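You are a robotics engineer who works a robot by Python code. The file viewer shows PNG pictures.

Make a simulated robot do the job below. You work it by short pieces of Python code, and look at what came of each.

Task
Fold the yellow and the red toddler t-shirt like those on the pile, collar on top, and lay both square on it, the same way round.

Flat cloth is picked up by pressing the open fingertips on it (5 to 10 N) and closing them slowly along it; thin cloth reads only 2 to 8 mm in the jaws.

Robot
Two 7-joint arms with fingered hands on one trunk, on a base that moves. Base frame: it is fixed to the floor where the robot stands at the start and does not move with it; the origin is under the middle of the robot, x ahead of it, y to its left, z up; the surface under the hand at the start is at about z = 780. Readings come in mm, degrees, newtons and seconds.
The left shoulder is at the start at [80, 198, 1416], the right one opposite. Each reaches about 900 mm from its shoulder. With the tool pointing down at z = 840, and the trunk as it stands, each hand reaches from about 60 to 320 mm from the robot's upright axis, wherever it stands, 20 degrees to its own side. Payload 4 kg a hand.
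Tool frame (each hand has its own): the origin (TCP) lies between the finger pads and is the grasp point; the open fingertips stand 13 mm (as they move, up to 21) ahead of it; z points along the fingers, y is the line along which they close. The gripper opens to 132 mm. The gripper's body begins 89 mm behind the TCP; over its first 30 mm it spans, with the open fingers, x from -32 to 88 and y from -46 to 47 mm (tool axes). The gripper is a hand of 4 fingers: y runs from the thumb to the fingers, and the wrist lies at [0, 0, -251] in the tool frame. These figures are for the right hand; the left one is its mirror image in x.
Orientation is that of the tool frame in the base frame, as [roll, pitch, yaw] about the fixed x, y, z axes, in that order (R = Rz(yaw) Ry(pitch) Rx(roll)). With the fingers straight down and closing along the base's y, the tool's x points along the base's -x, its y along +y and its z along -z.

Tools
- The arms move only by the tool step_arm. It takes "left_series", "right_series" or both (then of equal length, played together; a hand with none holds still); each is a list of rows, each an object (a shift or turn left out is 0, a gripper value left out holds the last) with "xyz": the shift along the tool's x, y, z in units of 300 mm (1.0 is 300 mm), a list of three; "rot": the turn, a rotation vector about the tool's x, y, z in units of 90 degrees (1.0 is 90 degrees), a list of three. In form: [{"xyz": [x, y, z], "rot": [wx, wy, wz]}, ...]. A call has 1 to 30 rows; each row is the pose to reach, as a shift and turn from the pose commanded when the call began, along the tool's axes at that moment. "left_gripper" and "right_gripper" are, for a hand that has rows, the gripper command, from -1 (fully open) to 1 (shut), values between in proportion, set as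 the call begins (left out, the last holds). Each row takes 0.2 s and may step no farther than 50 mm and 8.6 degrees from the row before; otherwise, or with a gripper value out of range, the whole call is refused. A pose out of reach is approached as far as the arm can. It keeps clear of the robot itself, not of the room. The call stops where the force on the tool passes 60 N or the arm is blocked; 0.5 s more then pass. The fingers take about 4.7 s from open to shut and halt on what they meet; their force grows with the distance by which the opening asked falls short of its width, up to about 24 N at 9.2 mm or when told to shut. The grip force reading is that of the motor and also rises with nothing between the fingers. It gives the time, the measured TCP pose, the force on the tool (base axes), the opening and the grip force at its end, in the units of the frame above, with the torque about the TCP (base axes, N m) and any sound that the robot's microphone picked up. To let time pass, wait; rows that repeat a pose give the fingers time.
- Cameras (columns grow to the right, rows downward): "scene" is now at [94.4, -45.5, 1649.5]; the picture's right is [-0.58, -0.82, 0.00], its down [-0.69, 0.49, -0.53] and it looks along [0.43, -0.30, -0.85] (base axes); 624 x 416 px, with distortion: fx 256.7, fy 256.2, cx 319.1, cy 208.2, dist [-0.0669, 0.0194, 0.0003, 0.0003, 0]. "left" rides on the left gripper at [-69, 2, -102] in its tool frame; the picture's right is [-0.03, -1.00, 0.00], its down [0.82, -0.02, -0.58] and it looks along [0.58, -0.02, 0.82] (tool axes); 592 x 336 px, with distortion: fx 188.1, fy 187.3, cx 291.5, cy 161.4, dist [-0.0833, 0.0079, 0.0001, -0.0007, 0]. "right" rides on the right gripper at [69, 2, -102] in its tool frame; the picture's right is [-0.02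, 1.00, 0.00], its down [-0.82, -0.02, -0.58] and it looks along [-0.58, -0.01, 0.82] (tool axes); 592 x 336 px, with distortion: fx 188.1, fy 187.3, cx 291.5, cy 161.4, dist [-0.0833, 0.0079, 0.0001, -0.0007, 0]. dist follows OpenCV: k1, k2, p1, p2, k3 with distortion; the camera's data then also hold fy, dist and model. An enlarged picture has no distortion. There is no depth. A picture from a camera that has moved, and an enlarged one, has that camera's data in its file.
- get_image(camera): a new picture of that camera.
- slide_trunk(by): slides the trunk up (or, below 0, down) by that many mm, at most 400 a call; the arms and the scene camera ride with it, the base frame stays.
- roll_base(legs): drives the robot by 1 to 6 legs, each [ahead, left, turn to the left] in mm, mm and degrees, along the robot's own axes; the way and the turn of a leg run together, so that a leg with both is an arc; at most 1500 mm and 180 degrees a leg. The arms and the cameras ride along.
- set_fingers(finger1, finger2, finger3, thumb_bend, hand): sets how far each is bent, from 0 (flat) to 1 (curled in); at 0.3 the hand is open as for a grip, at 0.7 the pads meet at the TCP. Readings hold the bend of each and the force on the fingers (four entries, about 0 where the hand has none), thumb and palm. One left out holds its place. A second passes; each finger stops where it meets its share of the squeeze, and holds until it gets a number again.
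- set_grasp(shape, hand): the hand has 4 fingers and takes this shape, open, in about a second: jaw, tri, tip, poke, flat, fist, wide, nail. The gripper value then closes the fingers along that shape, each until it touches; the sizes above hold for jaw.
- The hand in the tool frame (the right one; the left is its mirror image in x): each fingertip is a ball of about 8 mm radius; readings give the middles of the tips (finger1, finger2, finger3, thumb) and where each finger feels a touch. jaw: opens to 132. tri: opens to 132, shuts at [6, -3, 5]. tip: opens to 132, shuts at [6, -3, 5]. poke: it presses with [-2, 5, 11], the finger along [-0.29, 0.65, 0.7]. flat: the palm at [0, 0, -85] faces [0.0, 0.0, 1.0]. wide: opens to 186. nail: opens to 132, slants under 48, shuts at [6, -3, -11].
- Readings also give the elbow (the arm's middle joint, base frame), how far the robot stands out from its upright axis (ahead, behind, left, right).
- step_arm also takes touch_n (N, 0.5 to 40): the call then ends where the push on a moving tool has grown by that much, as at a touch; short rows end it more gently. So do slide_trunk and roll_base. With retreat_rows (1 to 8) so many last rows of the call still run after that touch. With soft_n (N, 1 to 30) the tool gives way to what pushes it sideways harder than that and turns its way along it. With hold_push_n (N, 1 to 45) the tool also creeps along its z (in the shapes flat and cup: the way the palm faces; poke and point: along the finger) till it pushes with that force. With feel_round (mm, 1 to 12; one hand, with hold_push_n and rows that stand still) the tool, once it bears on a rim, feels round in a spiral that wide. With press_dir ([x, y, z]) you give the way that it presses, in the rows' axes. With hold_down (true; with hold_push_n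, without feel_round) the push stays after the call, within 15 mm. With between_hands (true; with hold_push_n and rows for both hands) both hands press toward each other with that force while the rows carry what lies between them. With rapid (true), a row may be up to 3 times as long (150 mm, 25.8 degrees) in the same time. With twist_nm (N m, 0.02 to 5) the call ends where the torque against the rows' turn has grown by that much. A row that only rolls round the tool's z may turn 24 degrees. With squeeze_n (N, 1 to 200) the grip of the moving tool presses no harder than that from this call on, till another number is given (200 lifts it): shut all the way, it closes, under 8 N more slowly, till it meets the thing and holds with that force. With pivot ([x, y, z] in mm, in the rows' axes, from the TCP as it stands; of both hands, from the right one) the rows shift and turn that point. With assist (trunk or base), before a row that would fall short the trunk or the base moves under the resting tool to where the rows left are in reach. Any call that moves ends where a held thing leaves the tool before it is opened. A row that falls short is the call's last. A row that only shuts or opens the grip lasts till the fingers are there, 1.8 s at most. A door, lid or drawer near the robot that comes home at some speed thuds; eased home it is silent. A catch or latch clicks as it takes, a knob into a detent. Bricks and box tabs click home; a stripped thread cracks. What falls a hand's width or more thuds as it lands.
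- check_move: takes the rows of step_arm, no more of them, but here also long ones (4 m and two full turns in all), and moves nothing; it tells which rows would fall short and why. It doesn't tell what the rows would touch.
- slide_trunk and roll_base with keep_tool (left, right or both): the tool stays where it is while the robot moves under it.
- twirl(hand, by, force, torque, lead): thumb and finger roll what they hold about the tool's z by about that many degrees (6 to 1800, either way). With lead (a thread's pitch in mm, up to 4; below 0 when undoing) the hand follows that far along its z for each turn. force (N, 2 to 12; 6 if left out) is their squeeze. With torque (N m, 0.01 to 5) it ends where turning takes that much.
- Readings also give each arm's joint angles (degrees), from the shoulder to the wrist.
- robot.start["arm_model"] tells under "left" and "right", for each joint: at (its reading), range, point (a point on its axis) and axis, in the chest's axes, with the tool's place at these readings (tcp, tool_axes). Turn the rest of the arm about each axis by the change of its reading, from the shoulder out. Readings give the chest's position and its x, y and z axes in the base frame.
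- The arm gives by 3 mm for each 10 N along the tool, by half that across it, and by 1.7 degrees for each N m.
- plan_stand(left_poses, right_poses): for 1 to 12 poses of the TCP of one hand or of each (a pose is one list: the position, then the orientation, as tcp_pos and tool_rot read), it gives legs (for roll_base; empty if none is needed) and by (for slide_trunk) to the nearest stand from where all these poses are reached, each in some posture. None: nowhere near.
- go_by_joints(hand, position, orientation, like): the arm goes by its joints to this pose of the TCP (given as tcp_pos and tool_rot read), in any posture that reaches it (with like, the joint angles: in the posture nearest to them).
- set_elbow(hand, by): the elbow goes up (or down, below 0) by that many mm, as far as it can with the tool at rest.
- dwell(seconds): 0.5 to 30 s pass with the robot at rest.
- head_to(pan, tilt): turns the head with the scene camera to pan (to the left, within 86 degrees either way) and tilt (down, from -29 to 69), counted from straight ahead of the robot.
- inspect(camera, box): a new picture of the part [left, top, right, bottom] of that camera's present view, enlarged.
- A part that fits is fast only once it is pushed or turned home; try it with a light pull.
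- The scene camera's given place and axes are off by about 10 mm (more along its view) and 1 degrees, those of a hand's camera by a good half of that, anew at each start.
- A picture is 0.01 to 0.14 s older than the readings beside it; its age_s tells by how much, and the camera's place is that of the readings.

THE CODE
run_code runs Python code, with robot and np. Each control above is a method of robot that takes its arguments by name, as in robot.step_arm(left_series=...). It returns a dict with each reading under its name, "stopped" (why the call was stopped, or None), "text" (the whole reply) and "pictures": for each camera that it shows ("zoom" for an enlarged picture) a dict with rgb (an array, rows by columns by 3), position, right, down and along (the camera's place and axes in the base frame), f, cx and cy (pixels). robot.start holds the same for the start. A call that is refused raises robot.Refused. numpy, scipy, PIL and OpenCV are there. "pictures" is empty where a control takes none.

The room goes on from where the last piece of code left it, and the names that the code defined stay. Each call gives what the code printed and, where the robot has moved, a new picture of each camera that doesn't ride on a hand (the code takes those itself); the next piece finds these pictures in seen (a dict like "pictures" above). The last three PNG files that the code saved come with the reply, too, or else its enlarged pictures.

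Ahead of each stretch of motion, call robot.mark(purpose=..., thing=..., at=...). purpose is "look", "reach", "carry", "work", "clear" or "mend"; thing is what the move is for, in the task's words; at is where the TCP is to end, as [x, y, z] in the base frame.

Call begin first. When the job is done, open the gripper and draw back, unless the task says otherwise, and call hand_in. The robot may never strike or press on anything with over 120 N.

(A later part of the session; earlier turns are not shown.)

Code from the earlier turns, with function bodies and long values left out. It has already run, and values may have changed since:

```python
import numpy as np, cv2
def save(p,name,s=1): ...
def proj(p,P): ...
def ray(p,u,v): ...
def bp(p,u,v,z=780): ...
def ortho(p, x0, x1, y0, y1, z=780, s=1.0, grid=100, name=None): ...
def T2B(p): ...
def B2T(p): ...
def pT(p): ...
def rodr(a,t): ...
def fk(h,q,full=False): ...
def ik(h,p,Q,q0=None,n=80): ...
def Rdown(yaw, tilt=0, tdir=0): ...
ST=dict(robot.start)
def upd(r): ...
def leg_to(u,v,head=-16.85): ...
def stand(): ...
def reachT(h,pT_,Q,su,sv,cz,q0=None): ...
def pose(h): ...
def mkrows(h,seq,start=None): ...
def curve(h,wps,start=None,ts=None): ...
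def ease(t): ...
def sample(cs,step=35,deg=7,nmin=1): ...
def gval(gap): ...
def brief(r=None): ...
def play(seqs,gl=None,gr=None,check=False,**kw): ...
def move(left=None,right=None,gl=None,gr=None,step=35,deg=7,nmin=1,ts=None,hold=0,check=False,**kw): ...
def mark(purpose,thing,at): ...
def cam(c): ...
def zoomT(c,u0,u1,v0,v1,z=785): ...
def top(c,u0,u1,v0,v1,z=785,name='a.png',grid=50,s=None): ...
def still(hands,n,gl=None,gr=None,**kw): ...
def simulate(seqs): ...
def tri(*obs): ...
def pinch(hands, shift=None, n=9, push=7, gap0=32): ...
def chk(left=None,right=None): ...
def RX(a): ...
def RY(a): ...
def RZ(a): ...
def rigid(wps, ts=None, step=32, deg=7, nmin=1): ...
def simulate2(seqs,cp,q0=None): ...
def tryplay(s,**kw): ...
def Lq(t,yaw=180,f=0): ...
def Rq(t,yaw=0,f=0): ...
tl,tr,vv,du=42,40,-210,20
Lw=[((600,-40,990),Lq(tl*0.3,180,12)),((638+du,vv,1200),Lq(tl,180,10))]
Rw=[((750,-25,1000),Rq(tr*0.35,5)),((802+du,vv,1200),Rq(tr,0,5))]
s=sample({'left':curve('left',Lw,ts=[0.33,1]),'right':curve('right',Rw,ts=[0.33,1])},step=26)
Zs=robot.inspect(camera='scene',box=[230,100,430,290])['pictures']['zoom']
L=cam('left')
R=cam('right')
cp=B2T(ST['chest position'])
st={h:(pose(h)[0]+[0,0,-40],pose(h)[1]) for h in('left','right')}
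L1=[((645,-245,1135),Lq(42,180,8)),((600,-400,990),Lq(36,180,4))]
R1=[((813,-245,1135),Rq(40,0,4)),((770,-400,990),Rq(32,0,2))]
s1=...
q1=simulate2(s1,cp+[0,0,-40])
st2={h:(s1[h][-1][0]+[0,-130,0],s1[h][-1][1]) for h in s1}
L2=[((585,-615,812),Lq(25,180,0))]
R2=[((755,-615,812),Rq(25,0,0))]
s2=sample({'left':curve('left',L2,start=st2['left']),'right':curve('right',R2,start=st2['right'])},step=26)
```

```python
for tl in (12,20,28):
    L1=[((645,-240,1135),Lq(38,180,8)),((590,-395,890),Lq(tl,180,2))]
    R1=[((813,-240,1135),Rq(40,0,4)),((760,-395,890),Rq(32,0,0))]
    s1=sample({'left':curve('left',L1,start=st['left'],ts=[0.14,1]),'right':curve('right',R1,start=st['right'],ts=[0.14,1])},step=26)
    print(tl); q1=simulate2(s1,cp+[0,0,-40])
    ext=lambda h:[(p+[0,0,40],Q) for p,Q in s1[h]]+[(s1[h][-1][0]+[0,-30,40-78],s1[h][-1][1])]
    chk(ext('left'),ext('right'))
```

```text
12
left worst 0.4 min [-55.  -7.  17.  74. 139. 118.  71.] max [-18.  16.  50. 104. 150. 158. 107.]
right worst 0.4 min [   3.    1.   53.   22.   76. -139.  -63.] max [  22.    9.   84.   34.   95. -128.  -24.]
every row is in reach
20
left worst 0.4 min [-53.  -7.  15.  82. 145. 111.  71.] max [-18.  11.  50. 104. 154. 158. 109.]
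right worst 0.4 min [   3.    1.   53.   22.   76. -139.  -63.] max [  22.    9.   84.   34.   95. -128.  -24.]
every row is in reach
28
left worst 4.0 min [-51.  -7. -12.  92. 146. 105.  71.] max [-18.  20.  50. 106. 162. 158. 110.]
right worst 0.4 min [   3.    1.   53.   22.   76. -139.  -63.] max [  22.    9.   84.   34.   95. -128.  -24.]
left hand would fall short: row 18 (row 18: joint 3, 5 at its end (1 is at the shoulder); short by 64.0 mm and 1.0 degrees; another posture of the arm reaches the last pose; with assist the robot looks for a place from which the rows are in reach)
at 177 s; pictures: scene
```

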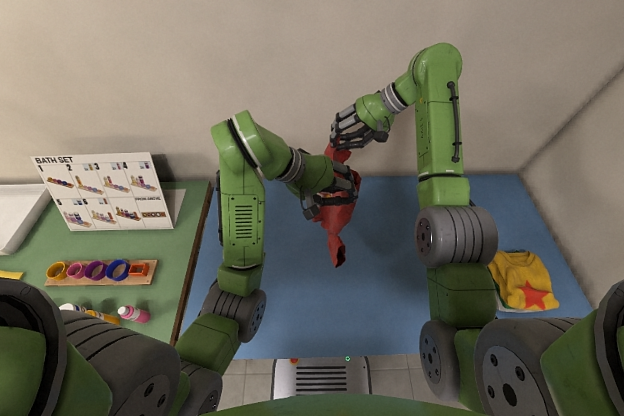

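```python
mark('work','red t-shirt, spread it on the table',[590,-605,815])
r=upd(robot.slide_trunk(by=-40)); brief(r)
L1=[((645,-240,1135),Lq(38,180,8)),((588,-395,895),Lq(15,180,2))]
R1=[((815,-240,1135),Rq(40,0,4)),((762,-395,895),Rq(32,0,0))]
s1=sample({'left':curve('left',L1,ts=[0.14,1]),'right':curve('right',R1,ts=[0.14,1])},step=24)
r=tryplay(s1)
if r:
    r=upd(robot.roll_base(legs=[leg_to(245,-345)])); brief(r); print(stand())
    top('scene',380,980,-700,-100,z=786,name='a.png')
    save(cam('left'),'l.png',2); save(cam('right'),'r.png',2)
```

```text
left [ 660.8 -210.3 1158.5] z [ 0.17 -0.66 -0.74] y [ 0.01 -0.75  0.67] F [ 1.7  0.6 -0.7] gap 0.0 grip 23.3 ff [0.0, 0.1, 0.1, 0.0, 0.0, 0.1]
right [ 820.1 -209.  1161.2] z [ 0.09  0.64 -0.76] y [-0.    0.77  0.64] F [-0.9  3.   0.1] gap 0.0 grip 24.1 ff [0.0, 0.0, 0.0, 0.1, 0.1, 0.0]
left [ 587.5 -395.7  894.4] z [ 0.04 -0.26 -0.97] y [-0.   -0.97  0.26] F [ 0.1  1.2 -1.8] gap 0.0 grip 24.3 ff [0.0, 0.0, 0.0, 0.1, 0.0, 0.1]
right [ 762.1 -395.9  893.8] z [-0.    0.53 -0.85] y [-0.    0.85  0.53] F [-0.5  1.6  1.4] gap 0.0 grip 23.8 ff [0.0, 0.0, 0.0, 0.0, 0.0, 0.0]
>> left joints allow a turn about the tool's z of: [280.0, -60.0]
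>> right joints allow a turn about the tool's z of: [240.0, -120.0]
left [ 597.8 -580.2  894.1] z [ 0.04 -0.26 -0.97] y [ 0.01 -0.97  0.26] F [-0.5  1.8 -0.7] gap 0.0 grip 24.2 ff [0.1, 0.1, 0.1, 0.0, 0.0, 0.1]
right [ 772.3 -579.1  893.7] z [-0.01  0.53 -0.85] y [-0.01  0.85  0.53] F [-1.4  2.6 -0.1] gap 0.0 grip 23.8 ff [0.0, 0.1, 0.1, 0.1, 0.1, 0.0]
(array([ 238.2, -342.2]), -16.8)
at 188 s; pictures: scene, a.png, l.png, r.png
```

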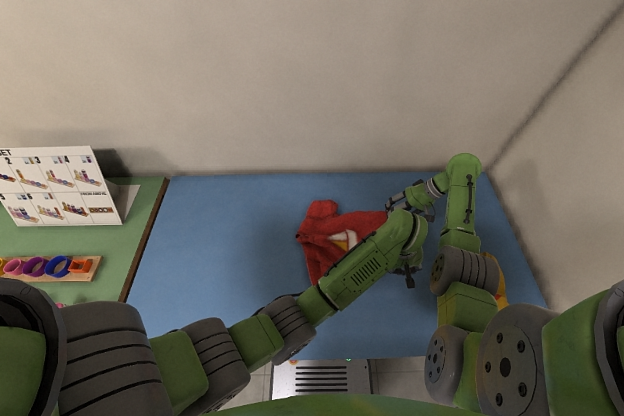

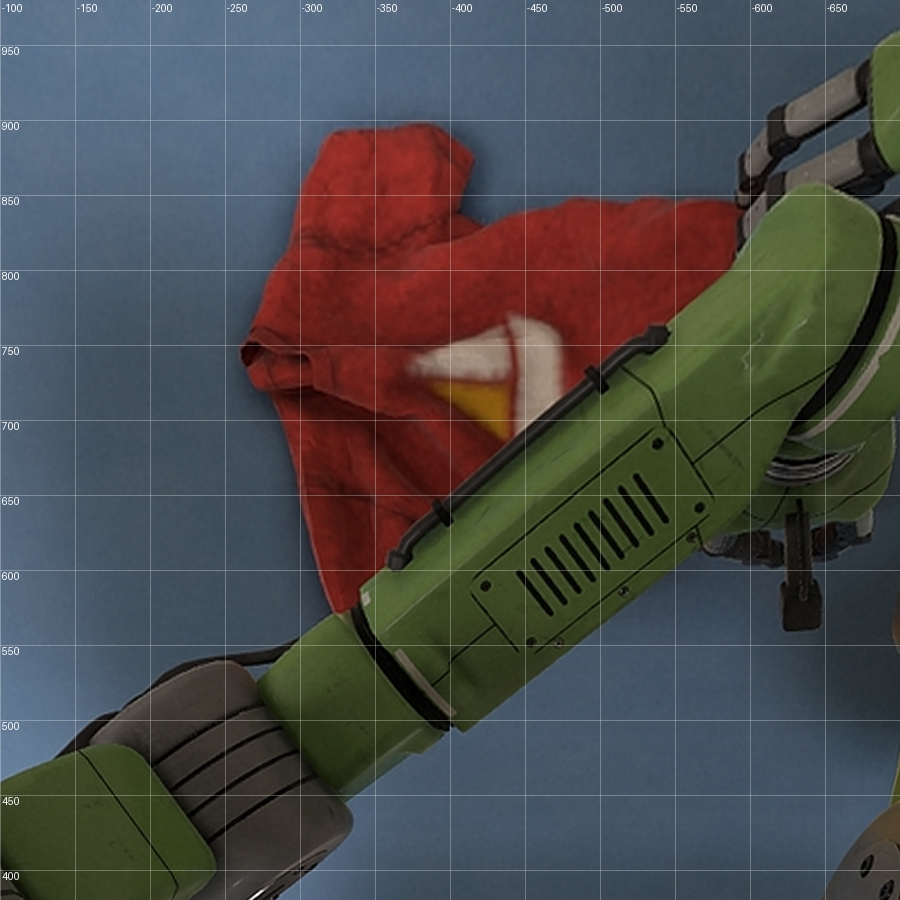

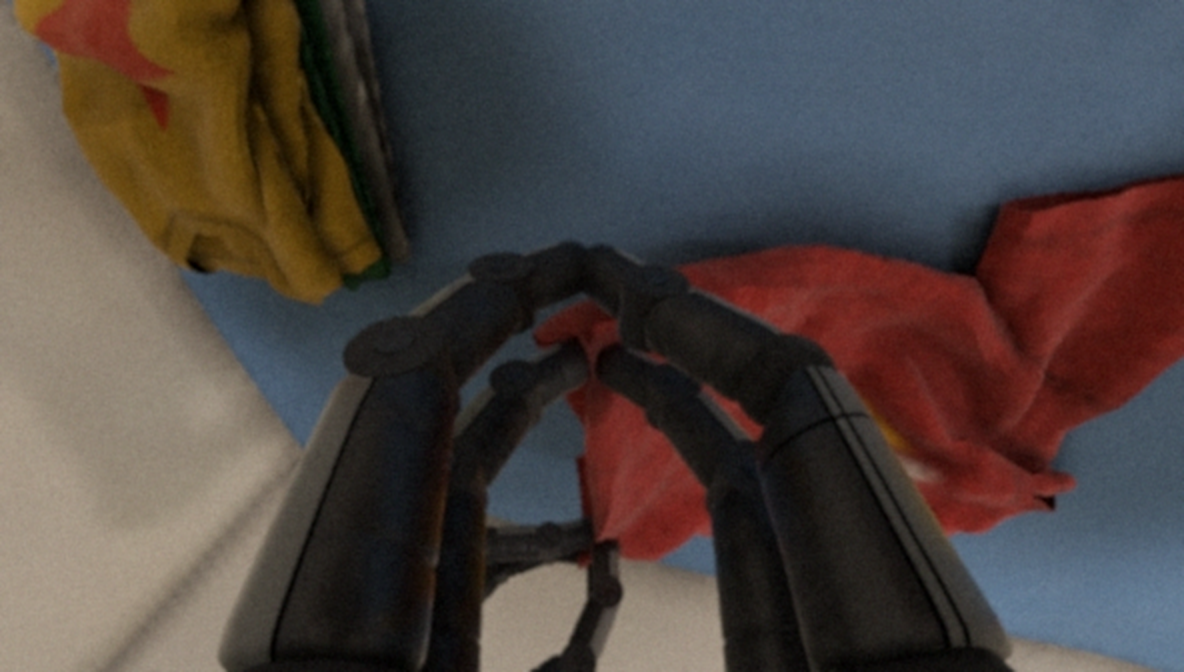

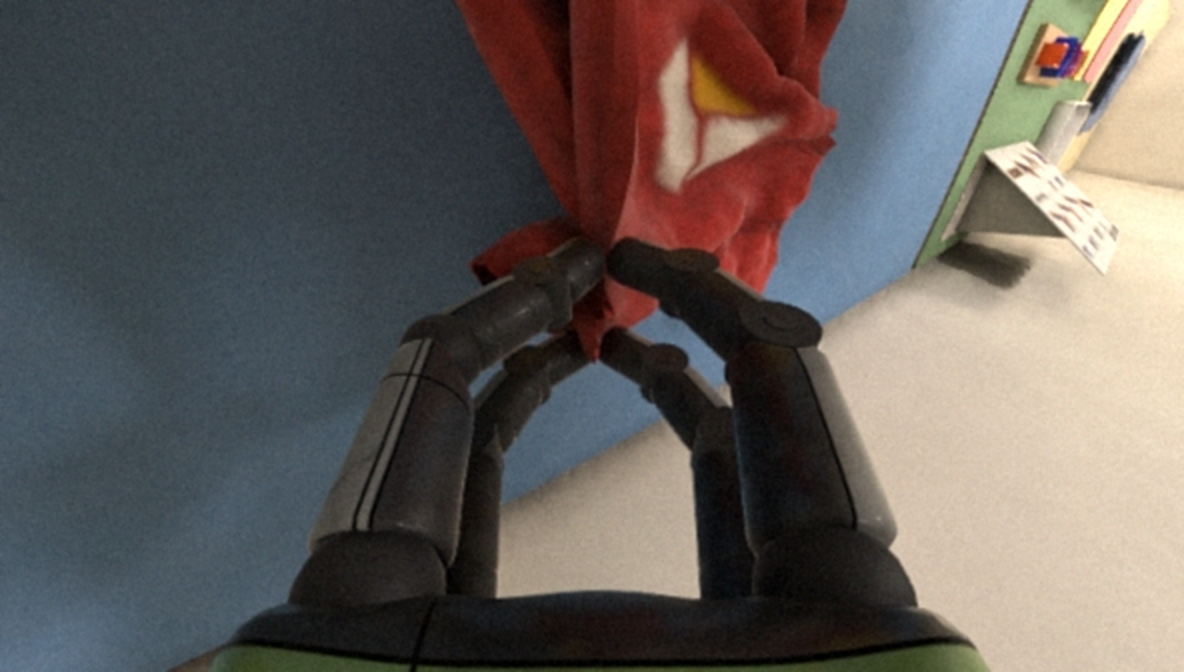

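```python
s=sample({'left':curve('left',[((592,-610,812),Lq(12,180,0))]),'right':curve('right',[((770,-610,812),Rq(30,0,0))])},step=18)
r=tryplay(s)
if r:
    mark('clear','red t-shirt, hem',[600,-400,920])
    r=move(left=[(pose('left')[0]+[0,-6,6],None)],right=[(pose('right')[0]+[0,-10,10],None)],gl=36,gr=36,nmin=6)
    Lw=[((592,-605,870),Lq(12,175,0)),((640,-380,930),Lq(5,130,0)),((760,-240,930),Lq(0,95,0))]
    Rw=[((770,-630,875),Rq(28,5,0)),((790,-640,920),Rq(12,45,0)),((800,-640,920),Rq(0,85,0))]
    s=sample({'left':curve('left',Lw,ts=[0.14,0.65,1]),'right':curve('right',Rw,ts=[0.14,0.65,1])},step=35)
    simulate(s); r=tryplay(s)
    top('scene',380,980,-720,-120,z=786,name='a.png')
    save(cam('left'),'l.png',2); save(cam('right'),'r.png',2)
```

```text
left [ 591.9 -608.9  812.3] z [ 0.   -0.21 -0.98] y [ 0.   -0.98  0.21] F [ 0.5  0.7 -1.8] gap 0.0 grip 24.0 ff [0.1, 0.0, 0.0, 0.1, 0.1, 0.0]
right [ 770.1 -609.2  812.3] z [-0.    0.5  -0.87] y [-0.    0.87  0.5 ] F [-1.4  2.9  0.2] gap 0.0 grip 24.3 ff [0.0, 0.0, 0.1, 0.0, 0.0, 0.1]
>> left joints allow a turn about the tool's z of: [290.0, -50.0]
>> right joints allow a turn about the tool's z of: [260.0, -100.0]
left [ 591.6 -615.2  818. ] z [ 0.   -0.21 -0.98] y [ 0.   -0.98  0.21] F [-0.6  1.1 -3.4] gap 37.1 grip 0.1 ff [0.1, 0.1, 0.0, 0.1, 0.0, 0.0]
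right [ 770.9 -618.6  822.7] z [-0.    0.5  -0.87] y [-0.    0.87  0.5 ] F [ 0.   3.4 -1.6] gap 37.4 grip 0.1 ff [0.1, 0.0, 0.0, 0.0, 0.1, 0.1]
>> left joints allow a turn about the tool's z of: [290.0, -50.0]
>> right joints allow a turn about the tool's z of: [260.0, -100.0]
left worst 0.4 min [-57. -13.   7.  60. 123. 101. -37.] max [-12.  24.  52.  82. 155. 149. 115.]
right worst 0.5 min [  12.    9.   39.   30.   50. -135. -137.] max [  25.   14.   50.   55.   69. -117.  -74.]
left [ 761.4 -239.   929.5] z [-0.01  0.   -1.  ] y [-1.   -0.08  0.01] F [-0.4 -1.5 -2.4] gap 37.1 grip 0.2 ff [0.1, 0.0, 0.0, 0.1, 0.0, 0.0]
right [ 799.5 -638.9  919.8] z [ 0. -0. -1.] y [-1.    0.09 -0.  ] F [-1.9  1.1  0.5] gap 37.4 grip 0.0 ff [0.0, 0.0, 0.0, 0.1, 0.0, 0.1]
>> left joints allow a turn about the tool's z of: [150.0, -230.0]
>> right joints allow a turn about the tool's z of: [320.0, -40.0]
at 199 s; pictures: scene, a.png, l.png, r.png
```

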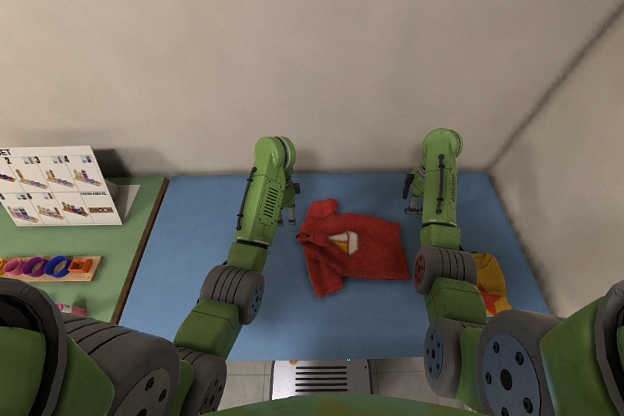

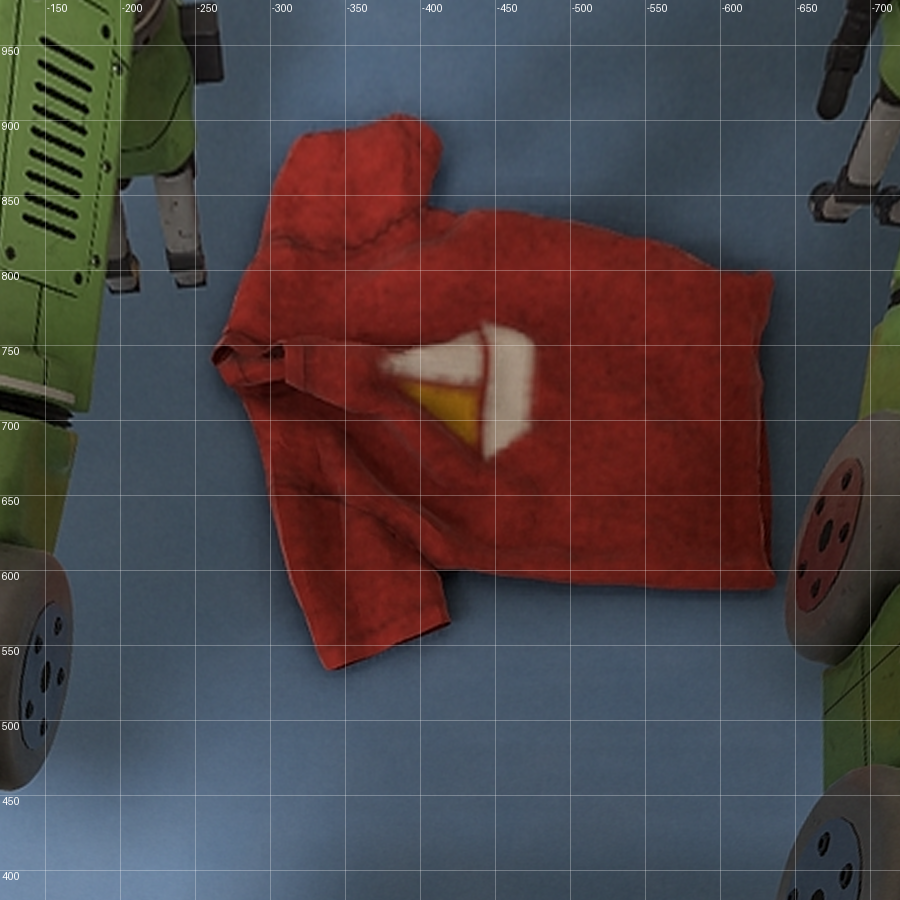

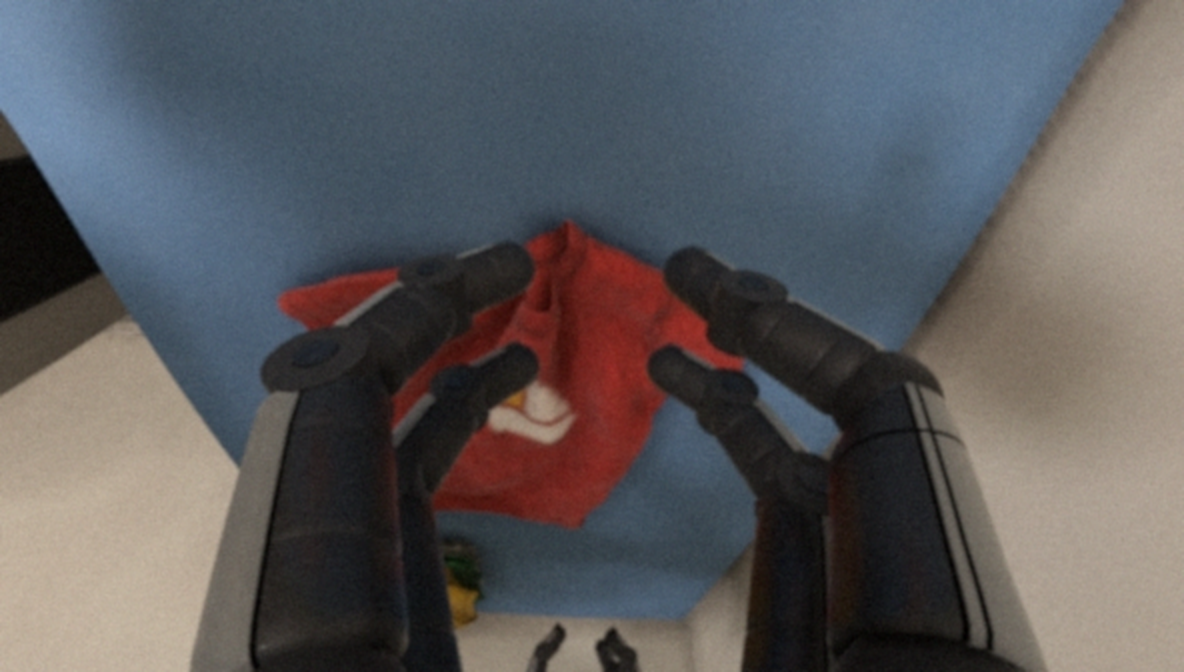

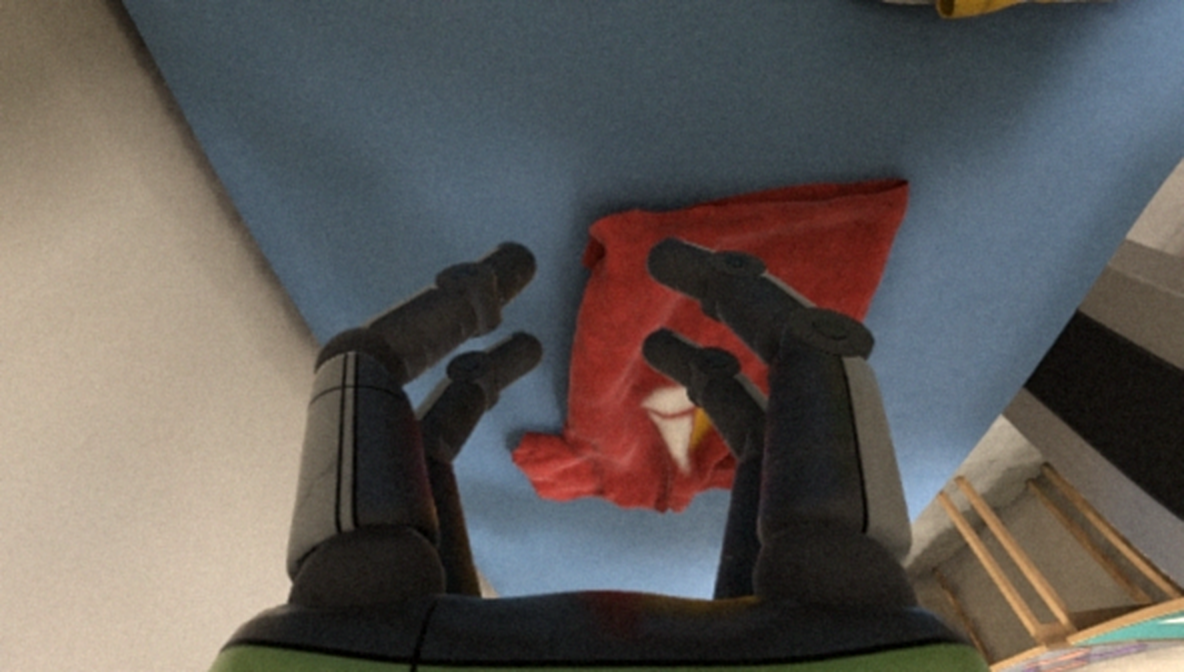

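```python
save(robot.inspect(camera='scene',box=[288,192,418,302])['pictures']['zoom'],'z.png',2.2)
save(robot.inspect(camera='right',box=[245,80,345,260])['pictures']['zoom'],'r.png',2.4)
save(robot.inspect(camera='left',box=[220,95,380,230])['pictures']['zoom'],'l.png',2.2)
```

```text
at 199 s; pictures: z.png, r.png, l.png
```

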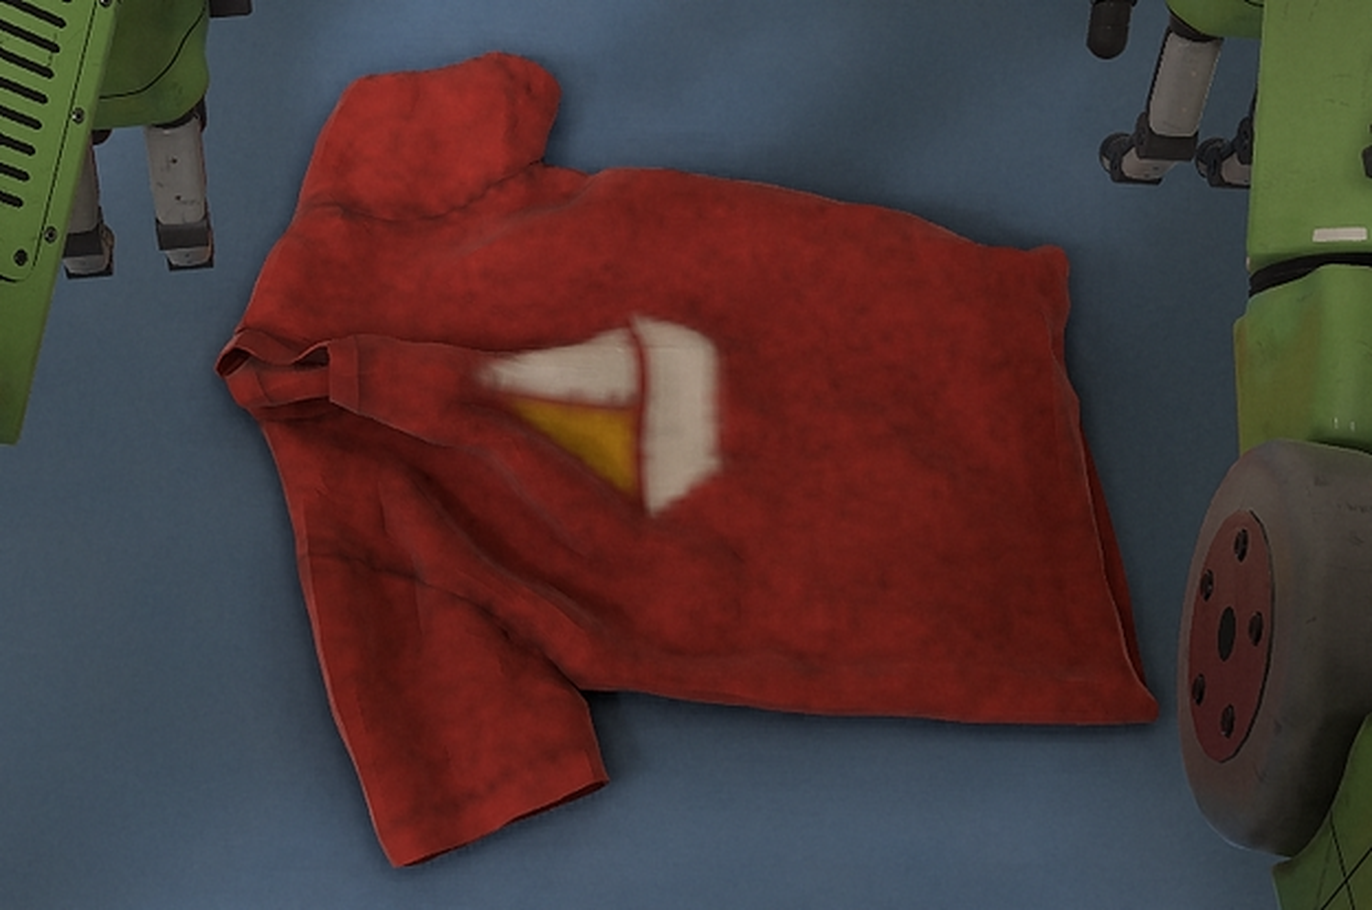

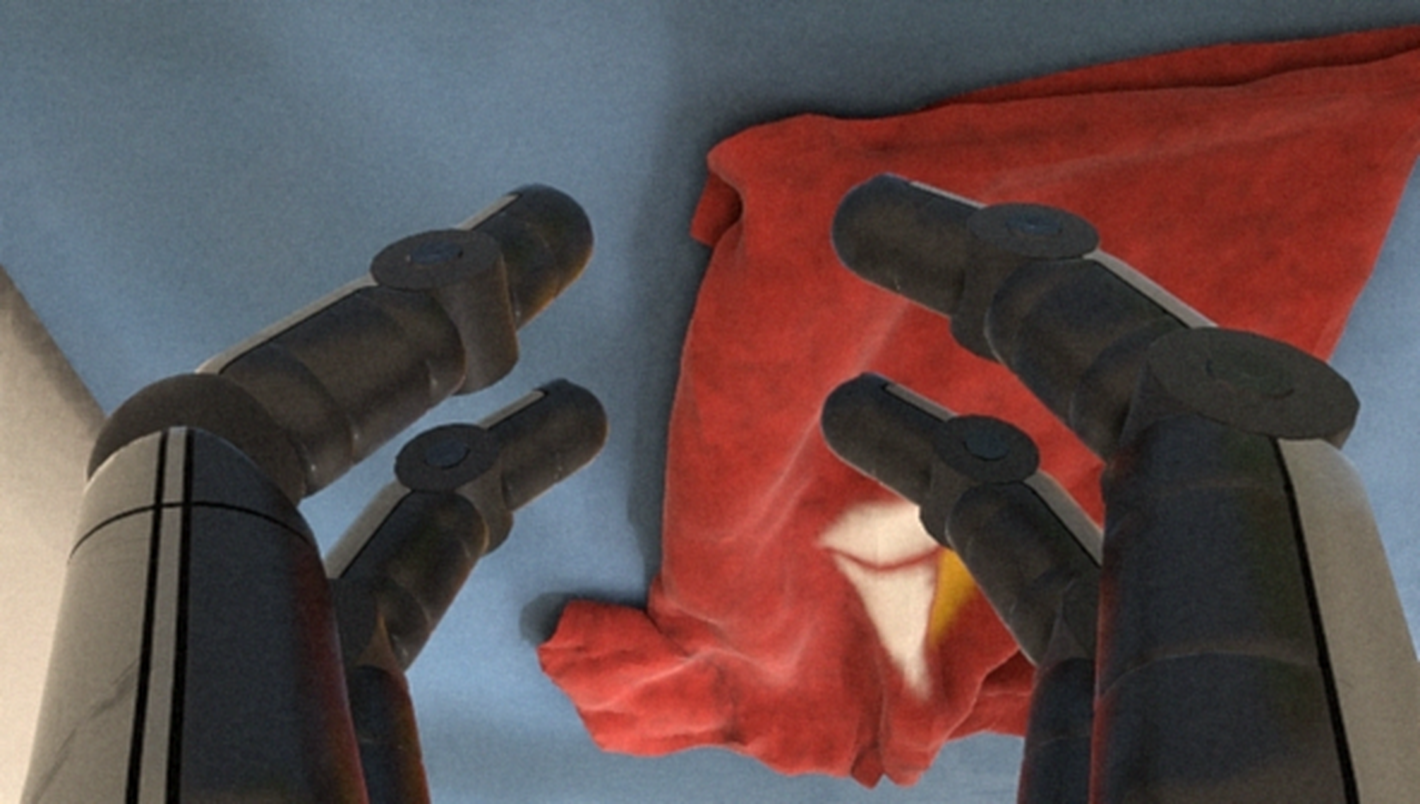

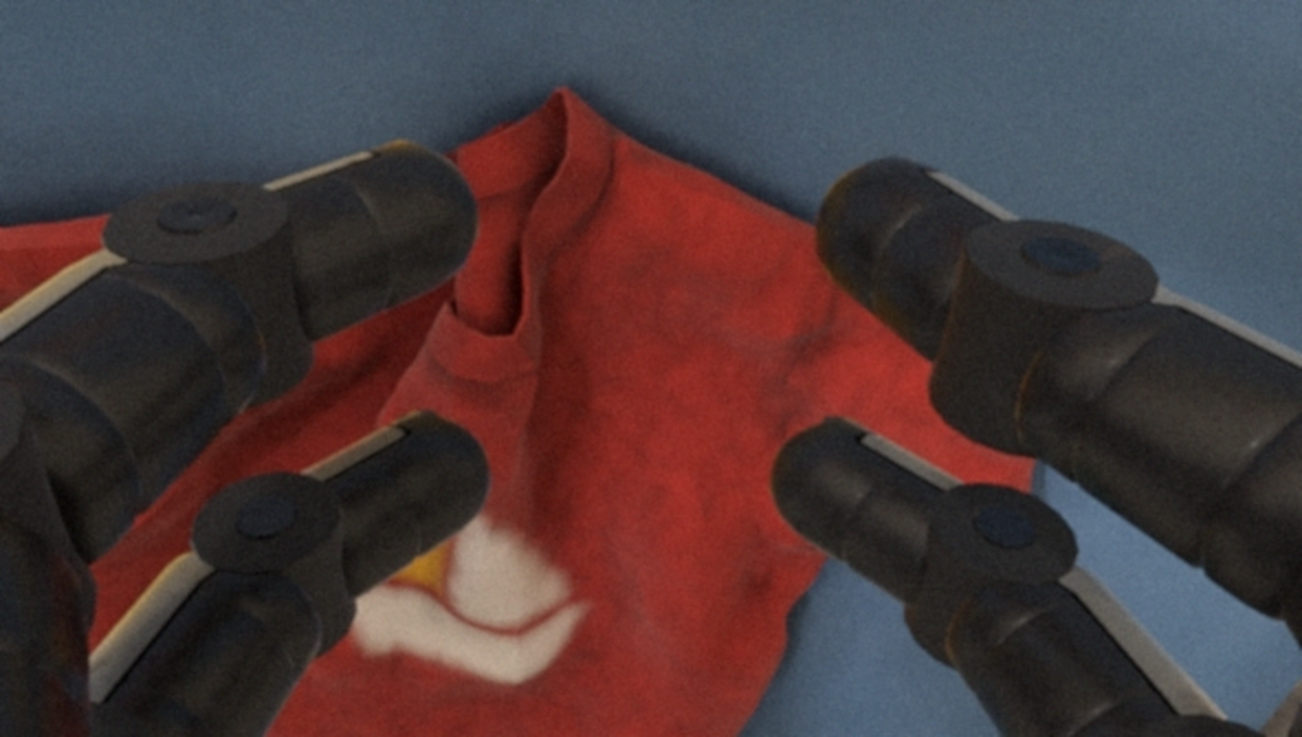

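```python
mark('reach','red t-shirt, sleeves',[872,-338,850])
r=upd(robot.roll_base(legs=[leg_to(268,-425)])); print(r['stopped'],stand())
r=upd(robot.slide_trunk(by=-55)); brief(r); print(B2T(ST['chest position']))
Lw=[((868,-338,858),Rdown(90))]
Rw=[((700,-560,880),Rdown(90)),((592,-338,850),Rdown(90))]
s=sample({'left':curve('left',Lw),'right':curve('right',Rw)},step=35)
simulate(s); r=tryplay(s,gl=40,gr=36)
if r:
    top('left',740,960,-440,-240,z=790,name='l.png',grid=20); top('right',500,760,-440,-240,z=786,name='r.png',grid=20); save(cam('left'),'l2.png',2)
```

```text
None (array([ 270.9, -427.1]), -17.2)
left [ 791.6 -324.6  875.3] z [-0.01  0.   -1.  ] y [-1.   -0.08  0.01] F [-1.5  0.1 -2.6] gap 37.1 grip 0.1 ff [0.1, 0.1, 0.1, 0.0, 0.0, 0.0]
right [ 828.9 -724.9  864.6] z [ 0. -0. -1.] y [-1.    0.09 -0.  ] F [-0.2  1.9 -0.8] gap 37.4 grip 0.0 ff [0.1, 0.0, 0.0, 0.1, 0.1, 0.0]
[ 274.159847   -426.02045525 1310.1       ]
left worst 0.2 min [-12.   0.  33.  46. 126. 126. -37.] max [-12.  22.  50.  58. 136. 140. -32.]
right worst 0.4 min [ -50.  -33.   44.   56.   50. -146. -135.] max [  11.    6.   69.   75.   58. -134.  -80.]
NOT RUN: right hand would fall short: row 16 (row 16: the arm would meet the other arm; short by 19.0 mm and 0.0 degrees; no clear posture reaches the last pose from here; it does with the base 71.0 mm ahead and 71.0 to the left; it does with the tool turned by [13.0, 7.0, 0.0] degrees about the base axes; with assist the robot looks for a place from which the rows are in reach)
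left fingertips at the last pose, as now bent (base frame): [[713.0, -551.0, 853.0], [703.0, -585.0, 853.0], [753.0, -600.0, 853.0], [763.0, -566.0, 853.0]]
right fingertips at the last pose, as now bent (base frame): [[438.0, -505.0, 845.0], [449.0, -471.0, 845.0], [500.0, -486.0, 845.0], [488.0, -520.0, 845.0]]
at 202 s; pictures: scene
```

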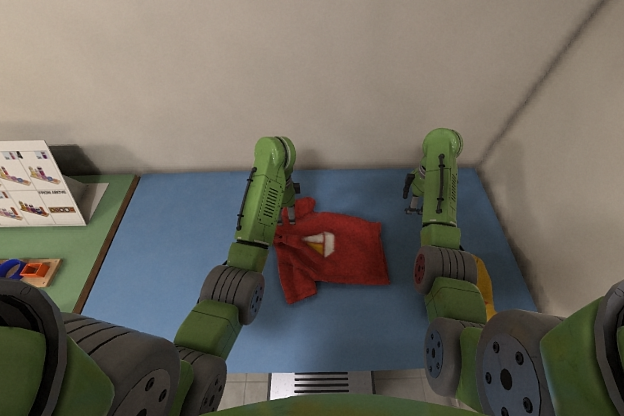

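```python
Rw=[((700,-560,880),Rq(15,90)),((600,-326,850),Rq(27,90))]
s=sample({'left':curve('left',Lw),'right':curve('right',Rw)},step=35)
simulate(s); r=tryplay(s,gl=40,gr=30)
if r:
    top('left',740,960,-440,-240,z=790,name='l.png',grid=20); top('right',500,760,-440,-240,z=786,name='r.png',grid=20); save(cam('left'),'l2.png',2)
```

```text
left worst 0.2 min [-12.   0.  33.  46. 126. 126. -37.] max [-12.  22.  50.  58. 136. 140. -32.]
right worst 0.5 min [ -36.  -37.   45.   56.   52. -144. -135.] max [  12.    6.   66.   86.   71. -108. -106.]
left [ 868.6 -338.5  857.6] z [-0.  0. -1.] y [-1.  0.  0.] F [-2.5 -1.6 -0.8] gap 40.3 grip 0.0 ff [0.0, 0.1, 0.1, 0.1, 0.0, 0.1]
right [ 599.6 -324.9  850.8] z [-0.    0.45 -0.89] y [-1.  0.  0.] F [-0.   0.4  0.5] gap 30.4 grip 0.1 ff [0.1, 0.0, 0.1, 0.0, 0.0, 0.0]
>> left joints allow a turn about the tool's z of: [150.0, -210.0]
>> right joints allow a turn about the tool's z of: [290.0, -70.0]
at 207 s; pictures: scene, l.png, r.png, l2.png
```

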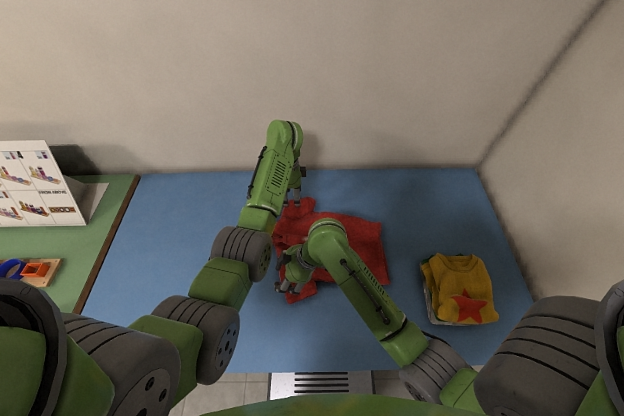

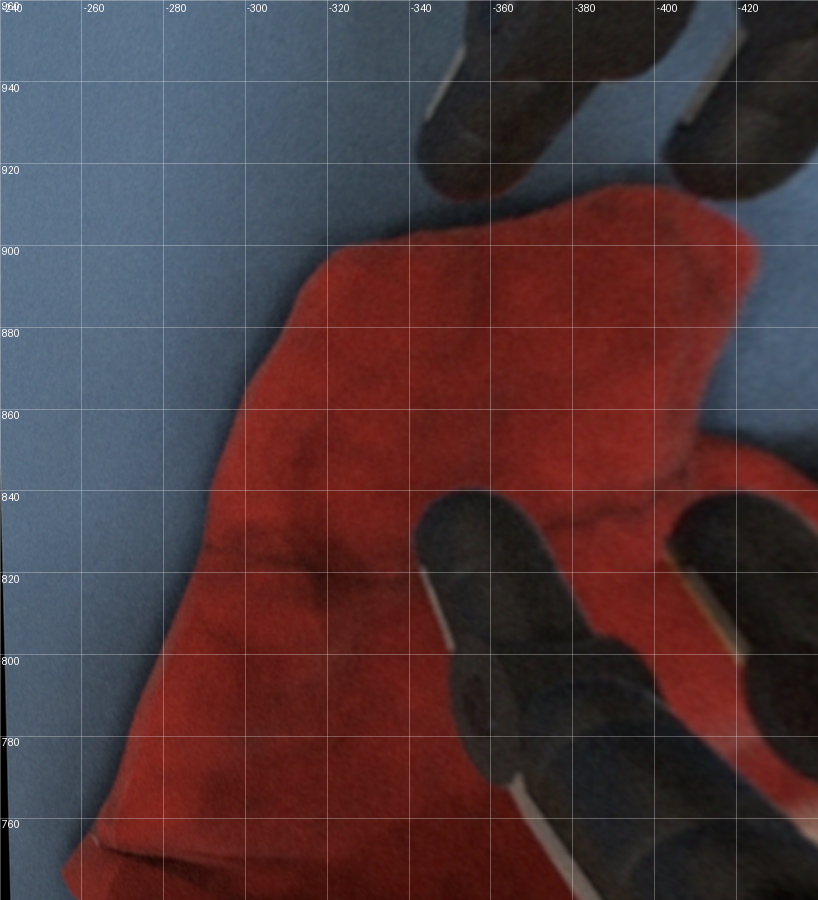

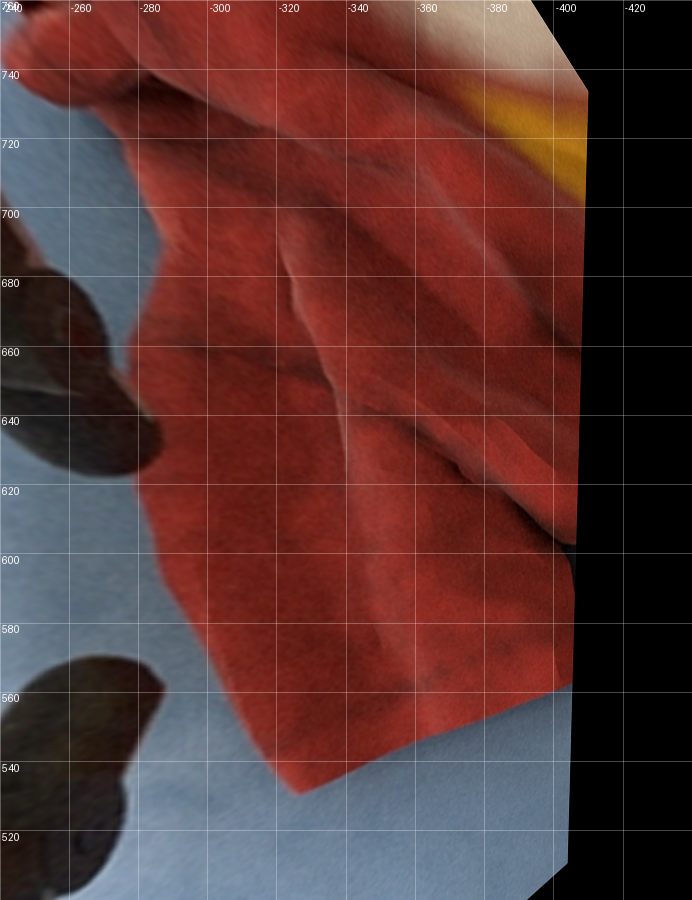

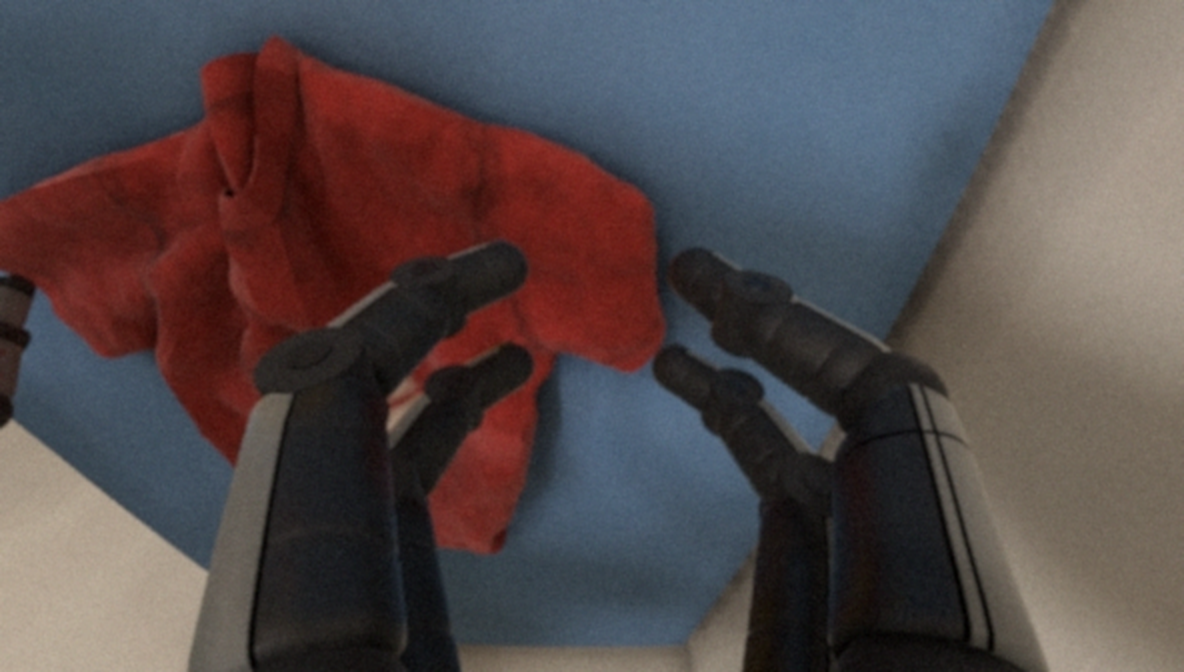

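```python
s=sample({'left':curve('left',[((877,-340,800),Rdown(90))]),'right':curve('right',[((600,-321,806),Rq(27,90))])},step=18)
r=tryplay(s)
r=pinch(['left'],{'left':[-4,0,0]},gap0=40)
save(cam('left'),'l0.png',2)
mark('work','red t-shirt, stretch the shoulders flat',[530,-321,803])
pd=(pose('right')[1].T@np.array([0,0,-1.])).tolist()
r=still(['right'],4,hold_push_n=4,press_dir=pd)
p,Qc=pose('right')
seq=[(p+np.array([-68,0,0])*ease((i+1)/9),Qc) for i in range(9)]
chk(right=seq)
r=upd(robot.step_arm(right_series=mkrows('right',seq),hold_push_n=4,press_dir=pd)); brief(r)
save(cam('left'),'l.png',2); save(cam('right'),'r.png',2); top('scene',380,980,-720,-120,z=786,name='a.png');
```

```text
left [ 876.8 -340.3  800.5] z [ 0. -0. -1.] y [-1.  0. -0.] F [-0.5 -0.4 -0.2] gap 40.3 grip 0.0 ff [0.1, 0.1, 0.0, 0.0, 0.0, 0.0]
right [ 600.3 -321.9  805.2] z [ 0.    0.45 -0.89] y [-1.  0. -0.] F [-1.9  2.1  0.2] gap 30.4 grip 0.1 ff [0.1, 0.0, 0.0, 0.0, 0.0, 0.0]
>> left joints allow a turn about the tool's z of: [150.0, -200.0]
>> right joints allow a turn about the tool's z of: [300.0, -60.0]
left [ 877.6 -340.4  795.2] z [-0. -0. -1.] y [-1.  0.  0.] F [-3.5  2.6 10.2] gap 40.9 grip 0.1 ff [0.1, 0.1, 0.0, 0.1, 0.1, 0.1]
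right [ 599.8 -321.8  805.3] z [ 0.    0.45 -0.89] y [-1. -0. -0.] F [-1.4  2.6 -0.2] gap 30.4 grip 0.0 ff [0.0, 0.0, 0.1, 0.0, 0.1, 0.0]
>> left joints allow a turn about the tool's z of: [150.0, -190.0]
left [ 875.4 -340.5  795.2] z [ 0.01 -0.   -1.  ] y [-1.    0.   -0.01] F [ 0.7 -0.3  6.9] gap 0.0 grip 23.8 ff [0.0, 0.0, 0.0, 0.0, 0.1, 0.0]
right [ 600.  -322.1  805.4] z [ 0.    0.45 -0.89] y [-1. -0. -0.] F [-1.3  2.6 -0.2] gap 30.4 grip 0.1 ff [0.0, 0.1, 0.0, 0.0, 0.1, 0.1]
>> left joints allow a turn about the tool's z of: [150.0, -190.0]
left [ 875.4 -340.5  795.2] z [ 0.01 -0.   -1.  ] y [-1.    0.   -0.01] F [ 0.8 -0.4  6.8] gap 0.0 grip 24.5 ff [0.0, 0.0, 0.0, 0.0, 0.0, 0.0]
right [ 600.3 -321.9  803.2] z [ 0.    0.45 -0.89] y [-1.  0. -0.] F [-0.6  3.5  4. ] gap 30.7 grip 0.0 ff [0.0, 0.0, 0.0, 0.1, 0.0, 0.0]
>> right joints allow a turn about the tool's z of: [300.0, -60.0]
every row is in reach
left [ 875.3 -340.5  795.2] z [ 0.01 -0.   -1.  ] y [-1.    0.   -0.01] F [ 0.4 -0.2  7.1] gap 0.0 grip 24.3 ff [0.1, 0.0, 0.0, 0.1, 0.0, 0.0]
right [ 533.3 -323.   803.5] z [ 0.01  0.45 -0.89] y [-1.   -0.   -0.01] F [ 3.3 -0.2  3.8] gap 29.3 grip 0.0 ff [0.0, 0.1, 0.1, 0.0, 0.0, 0.0]
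>> right joints allow a turn about the tool's z of: [290.0, -70.0]
at 217 s; pictures: scene, l.png, r.png, a.png
```

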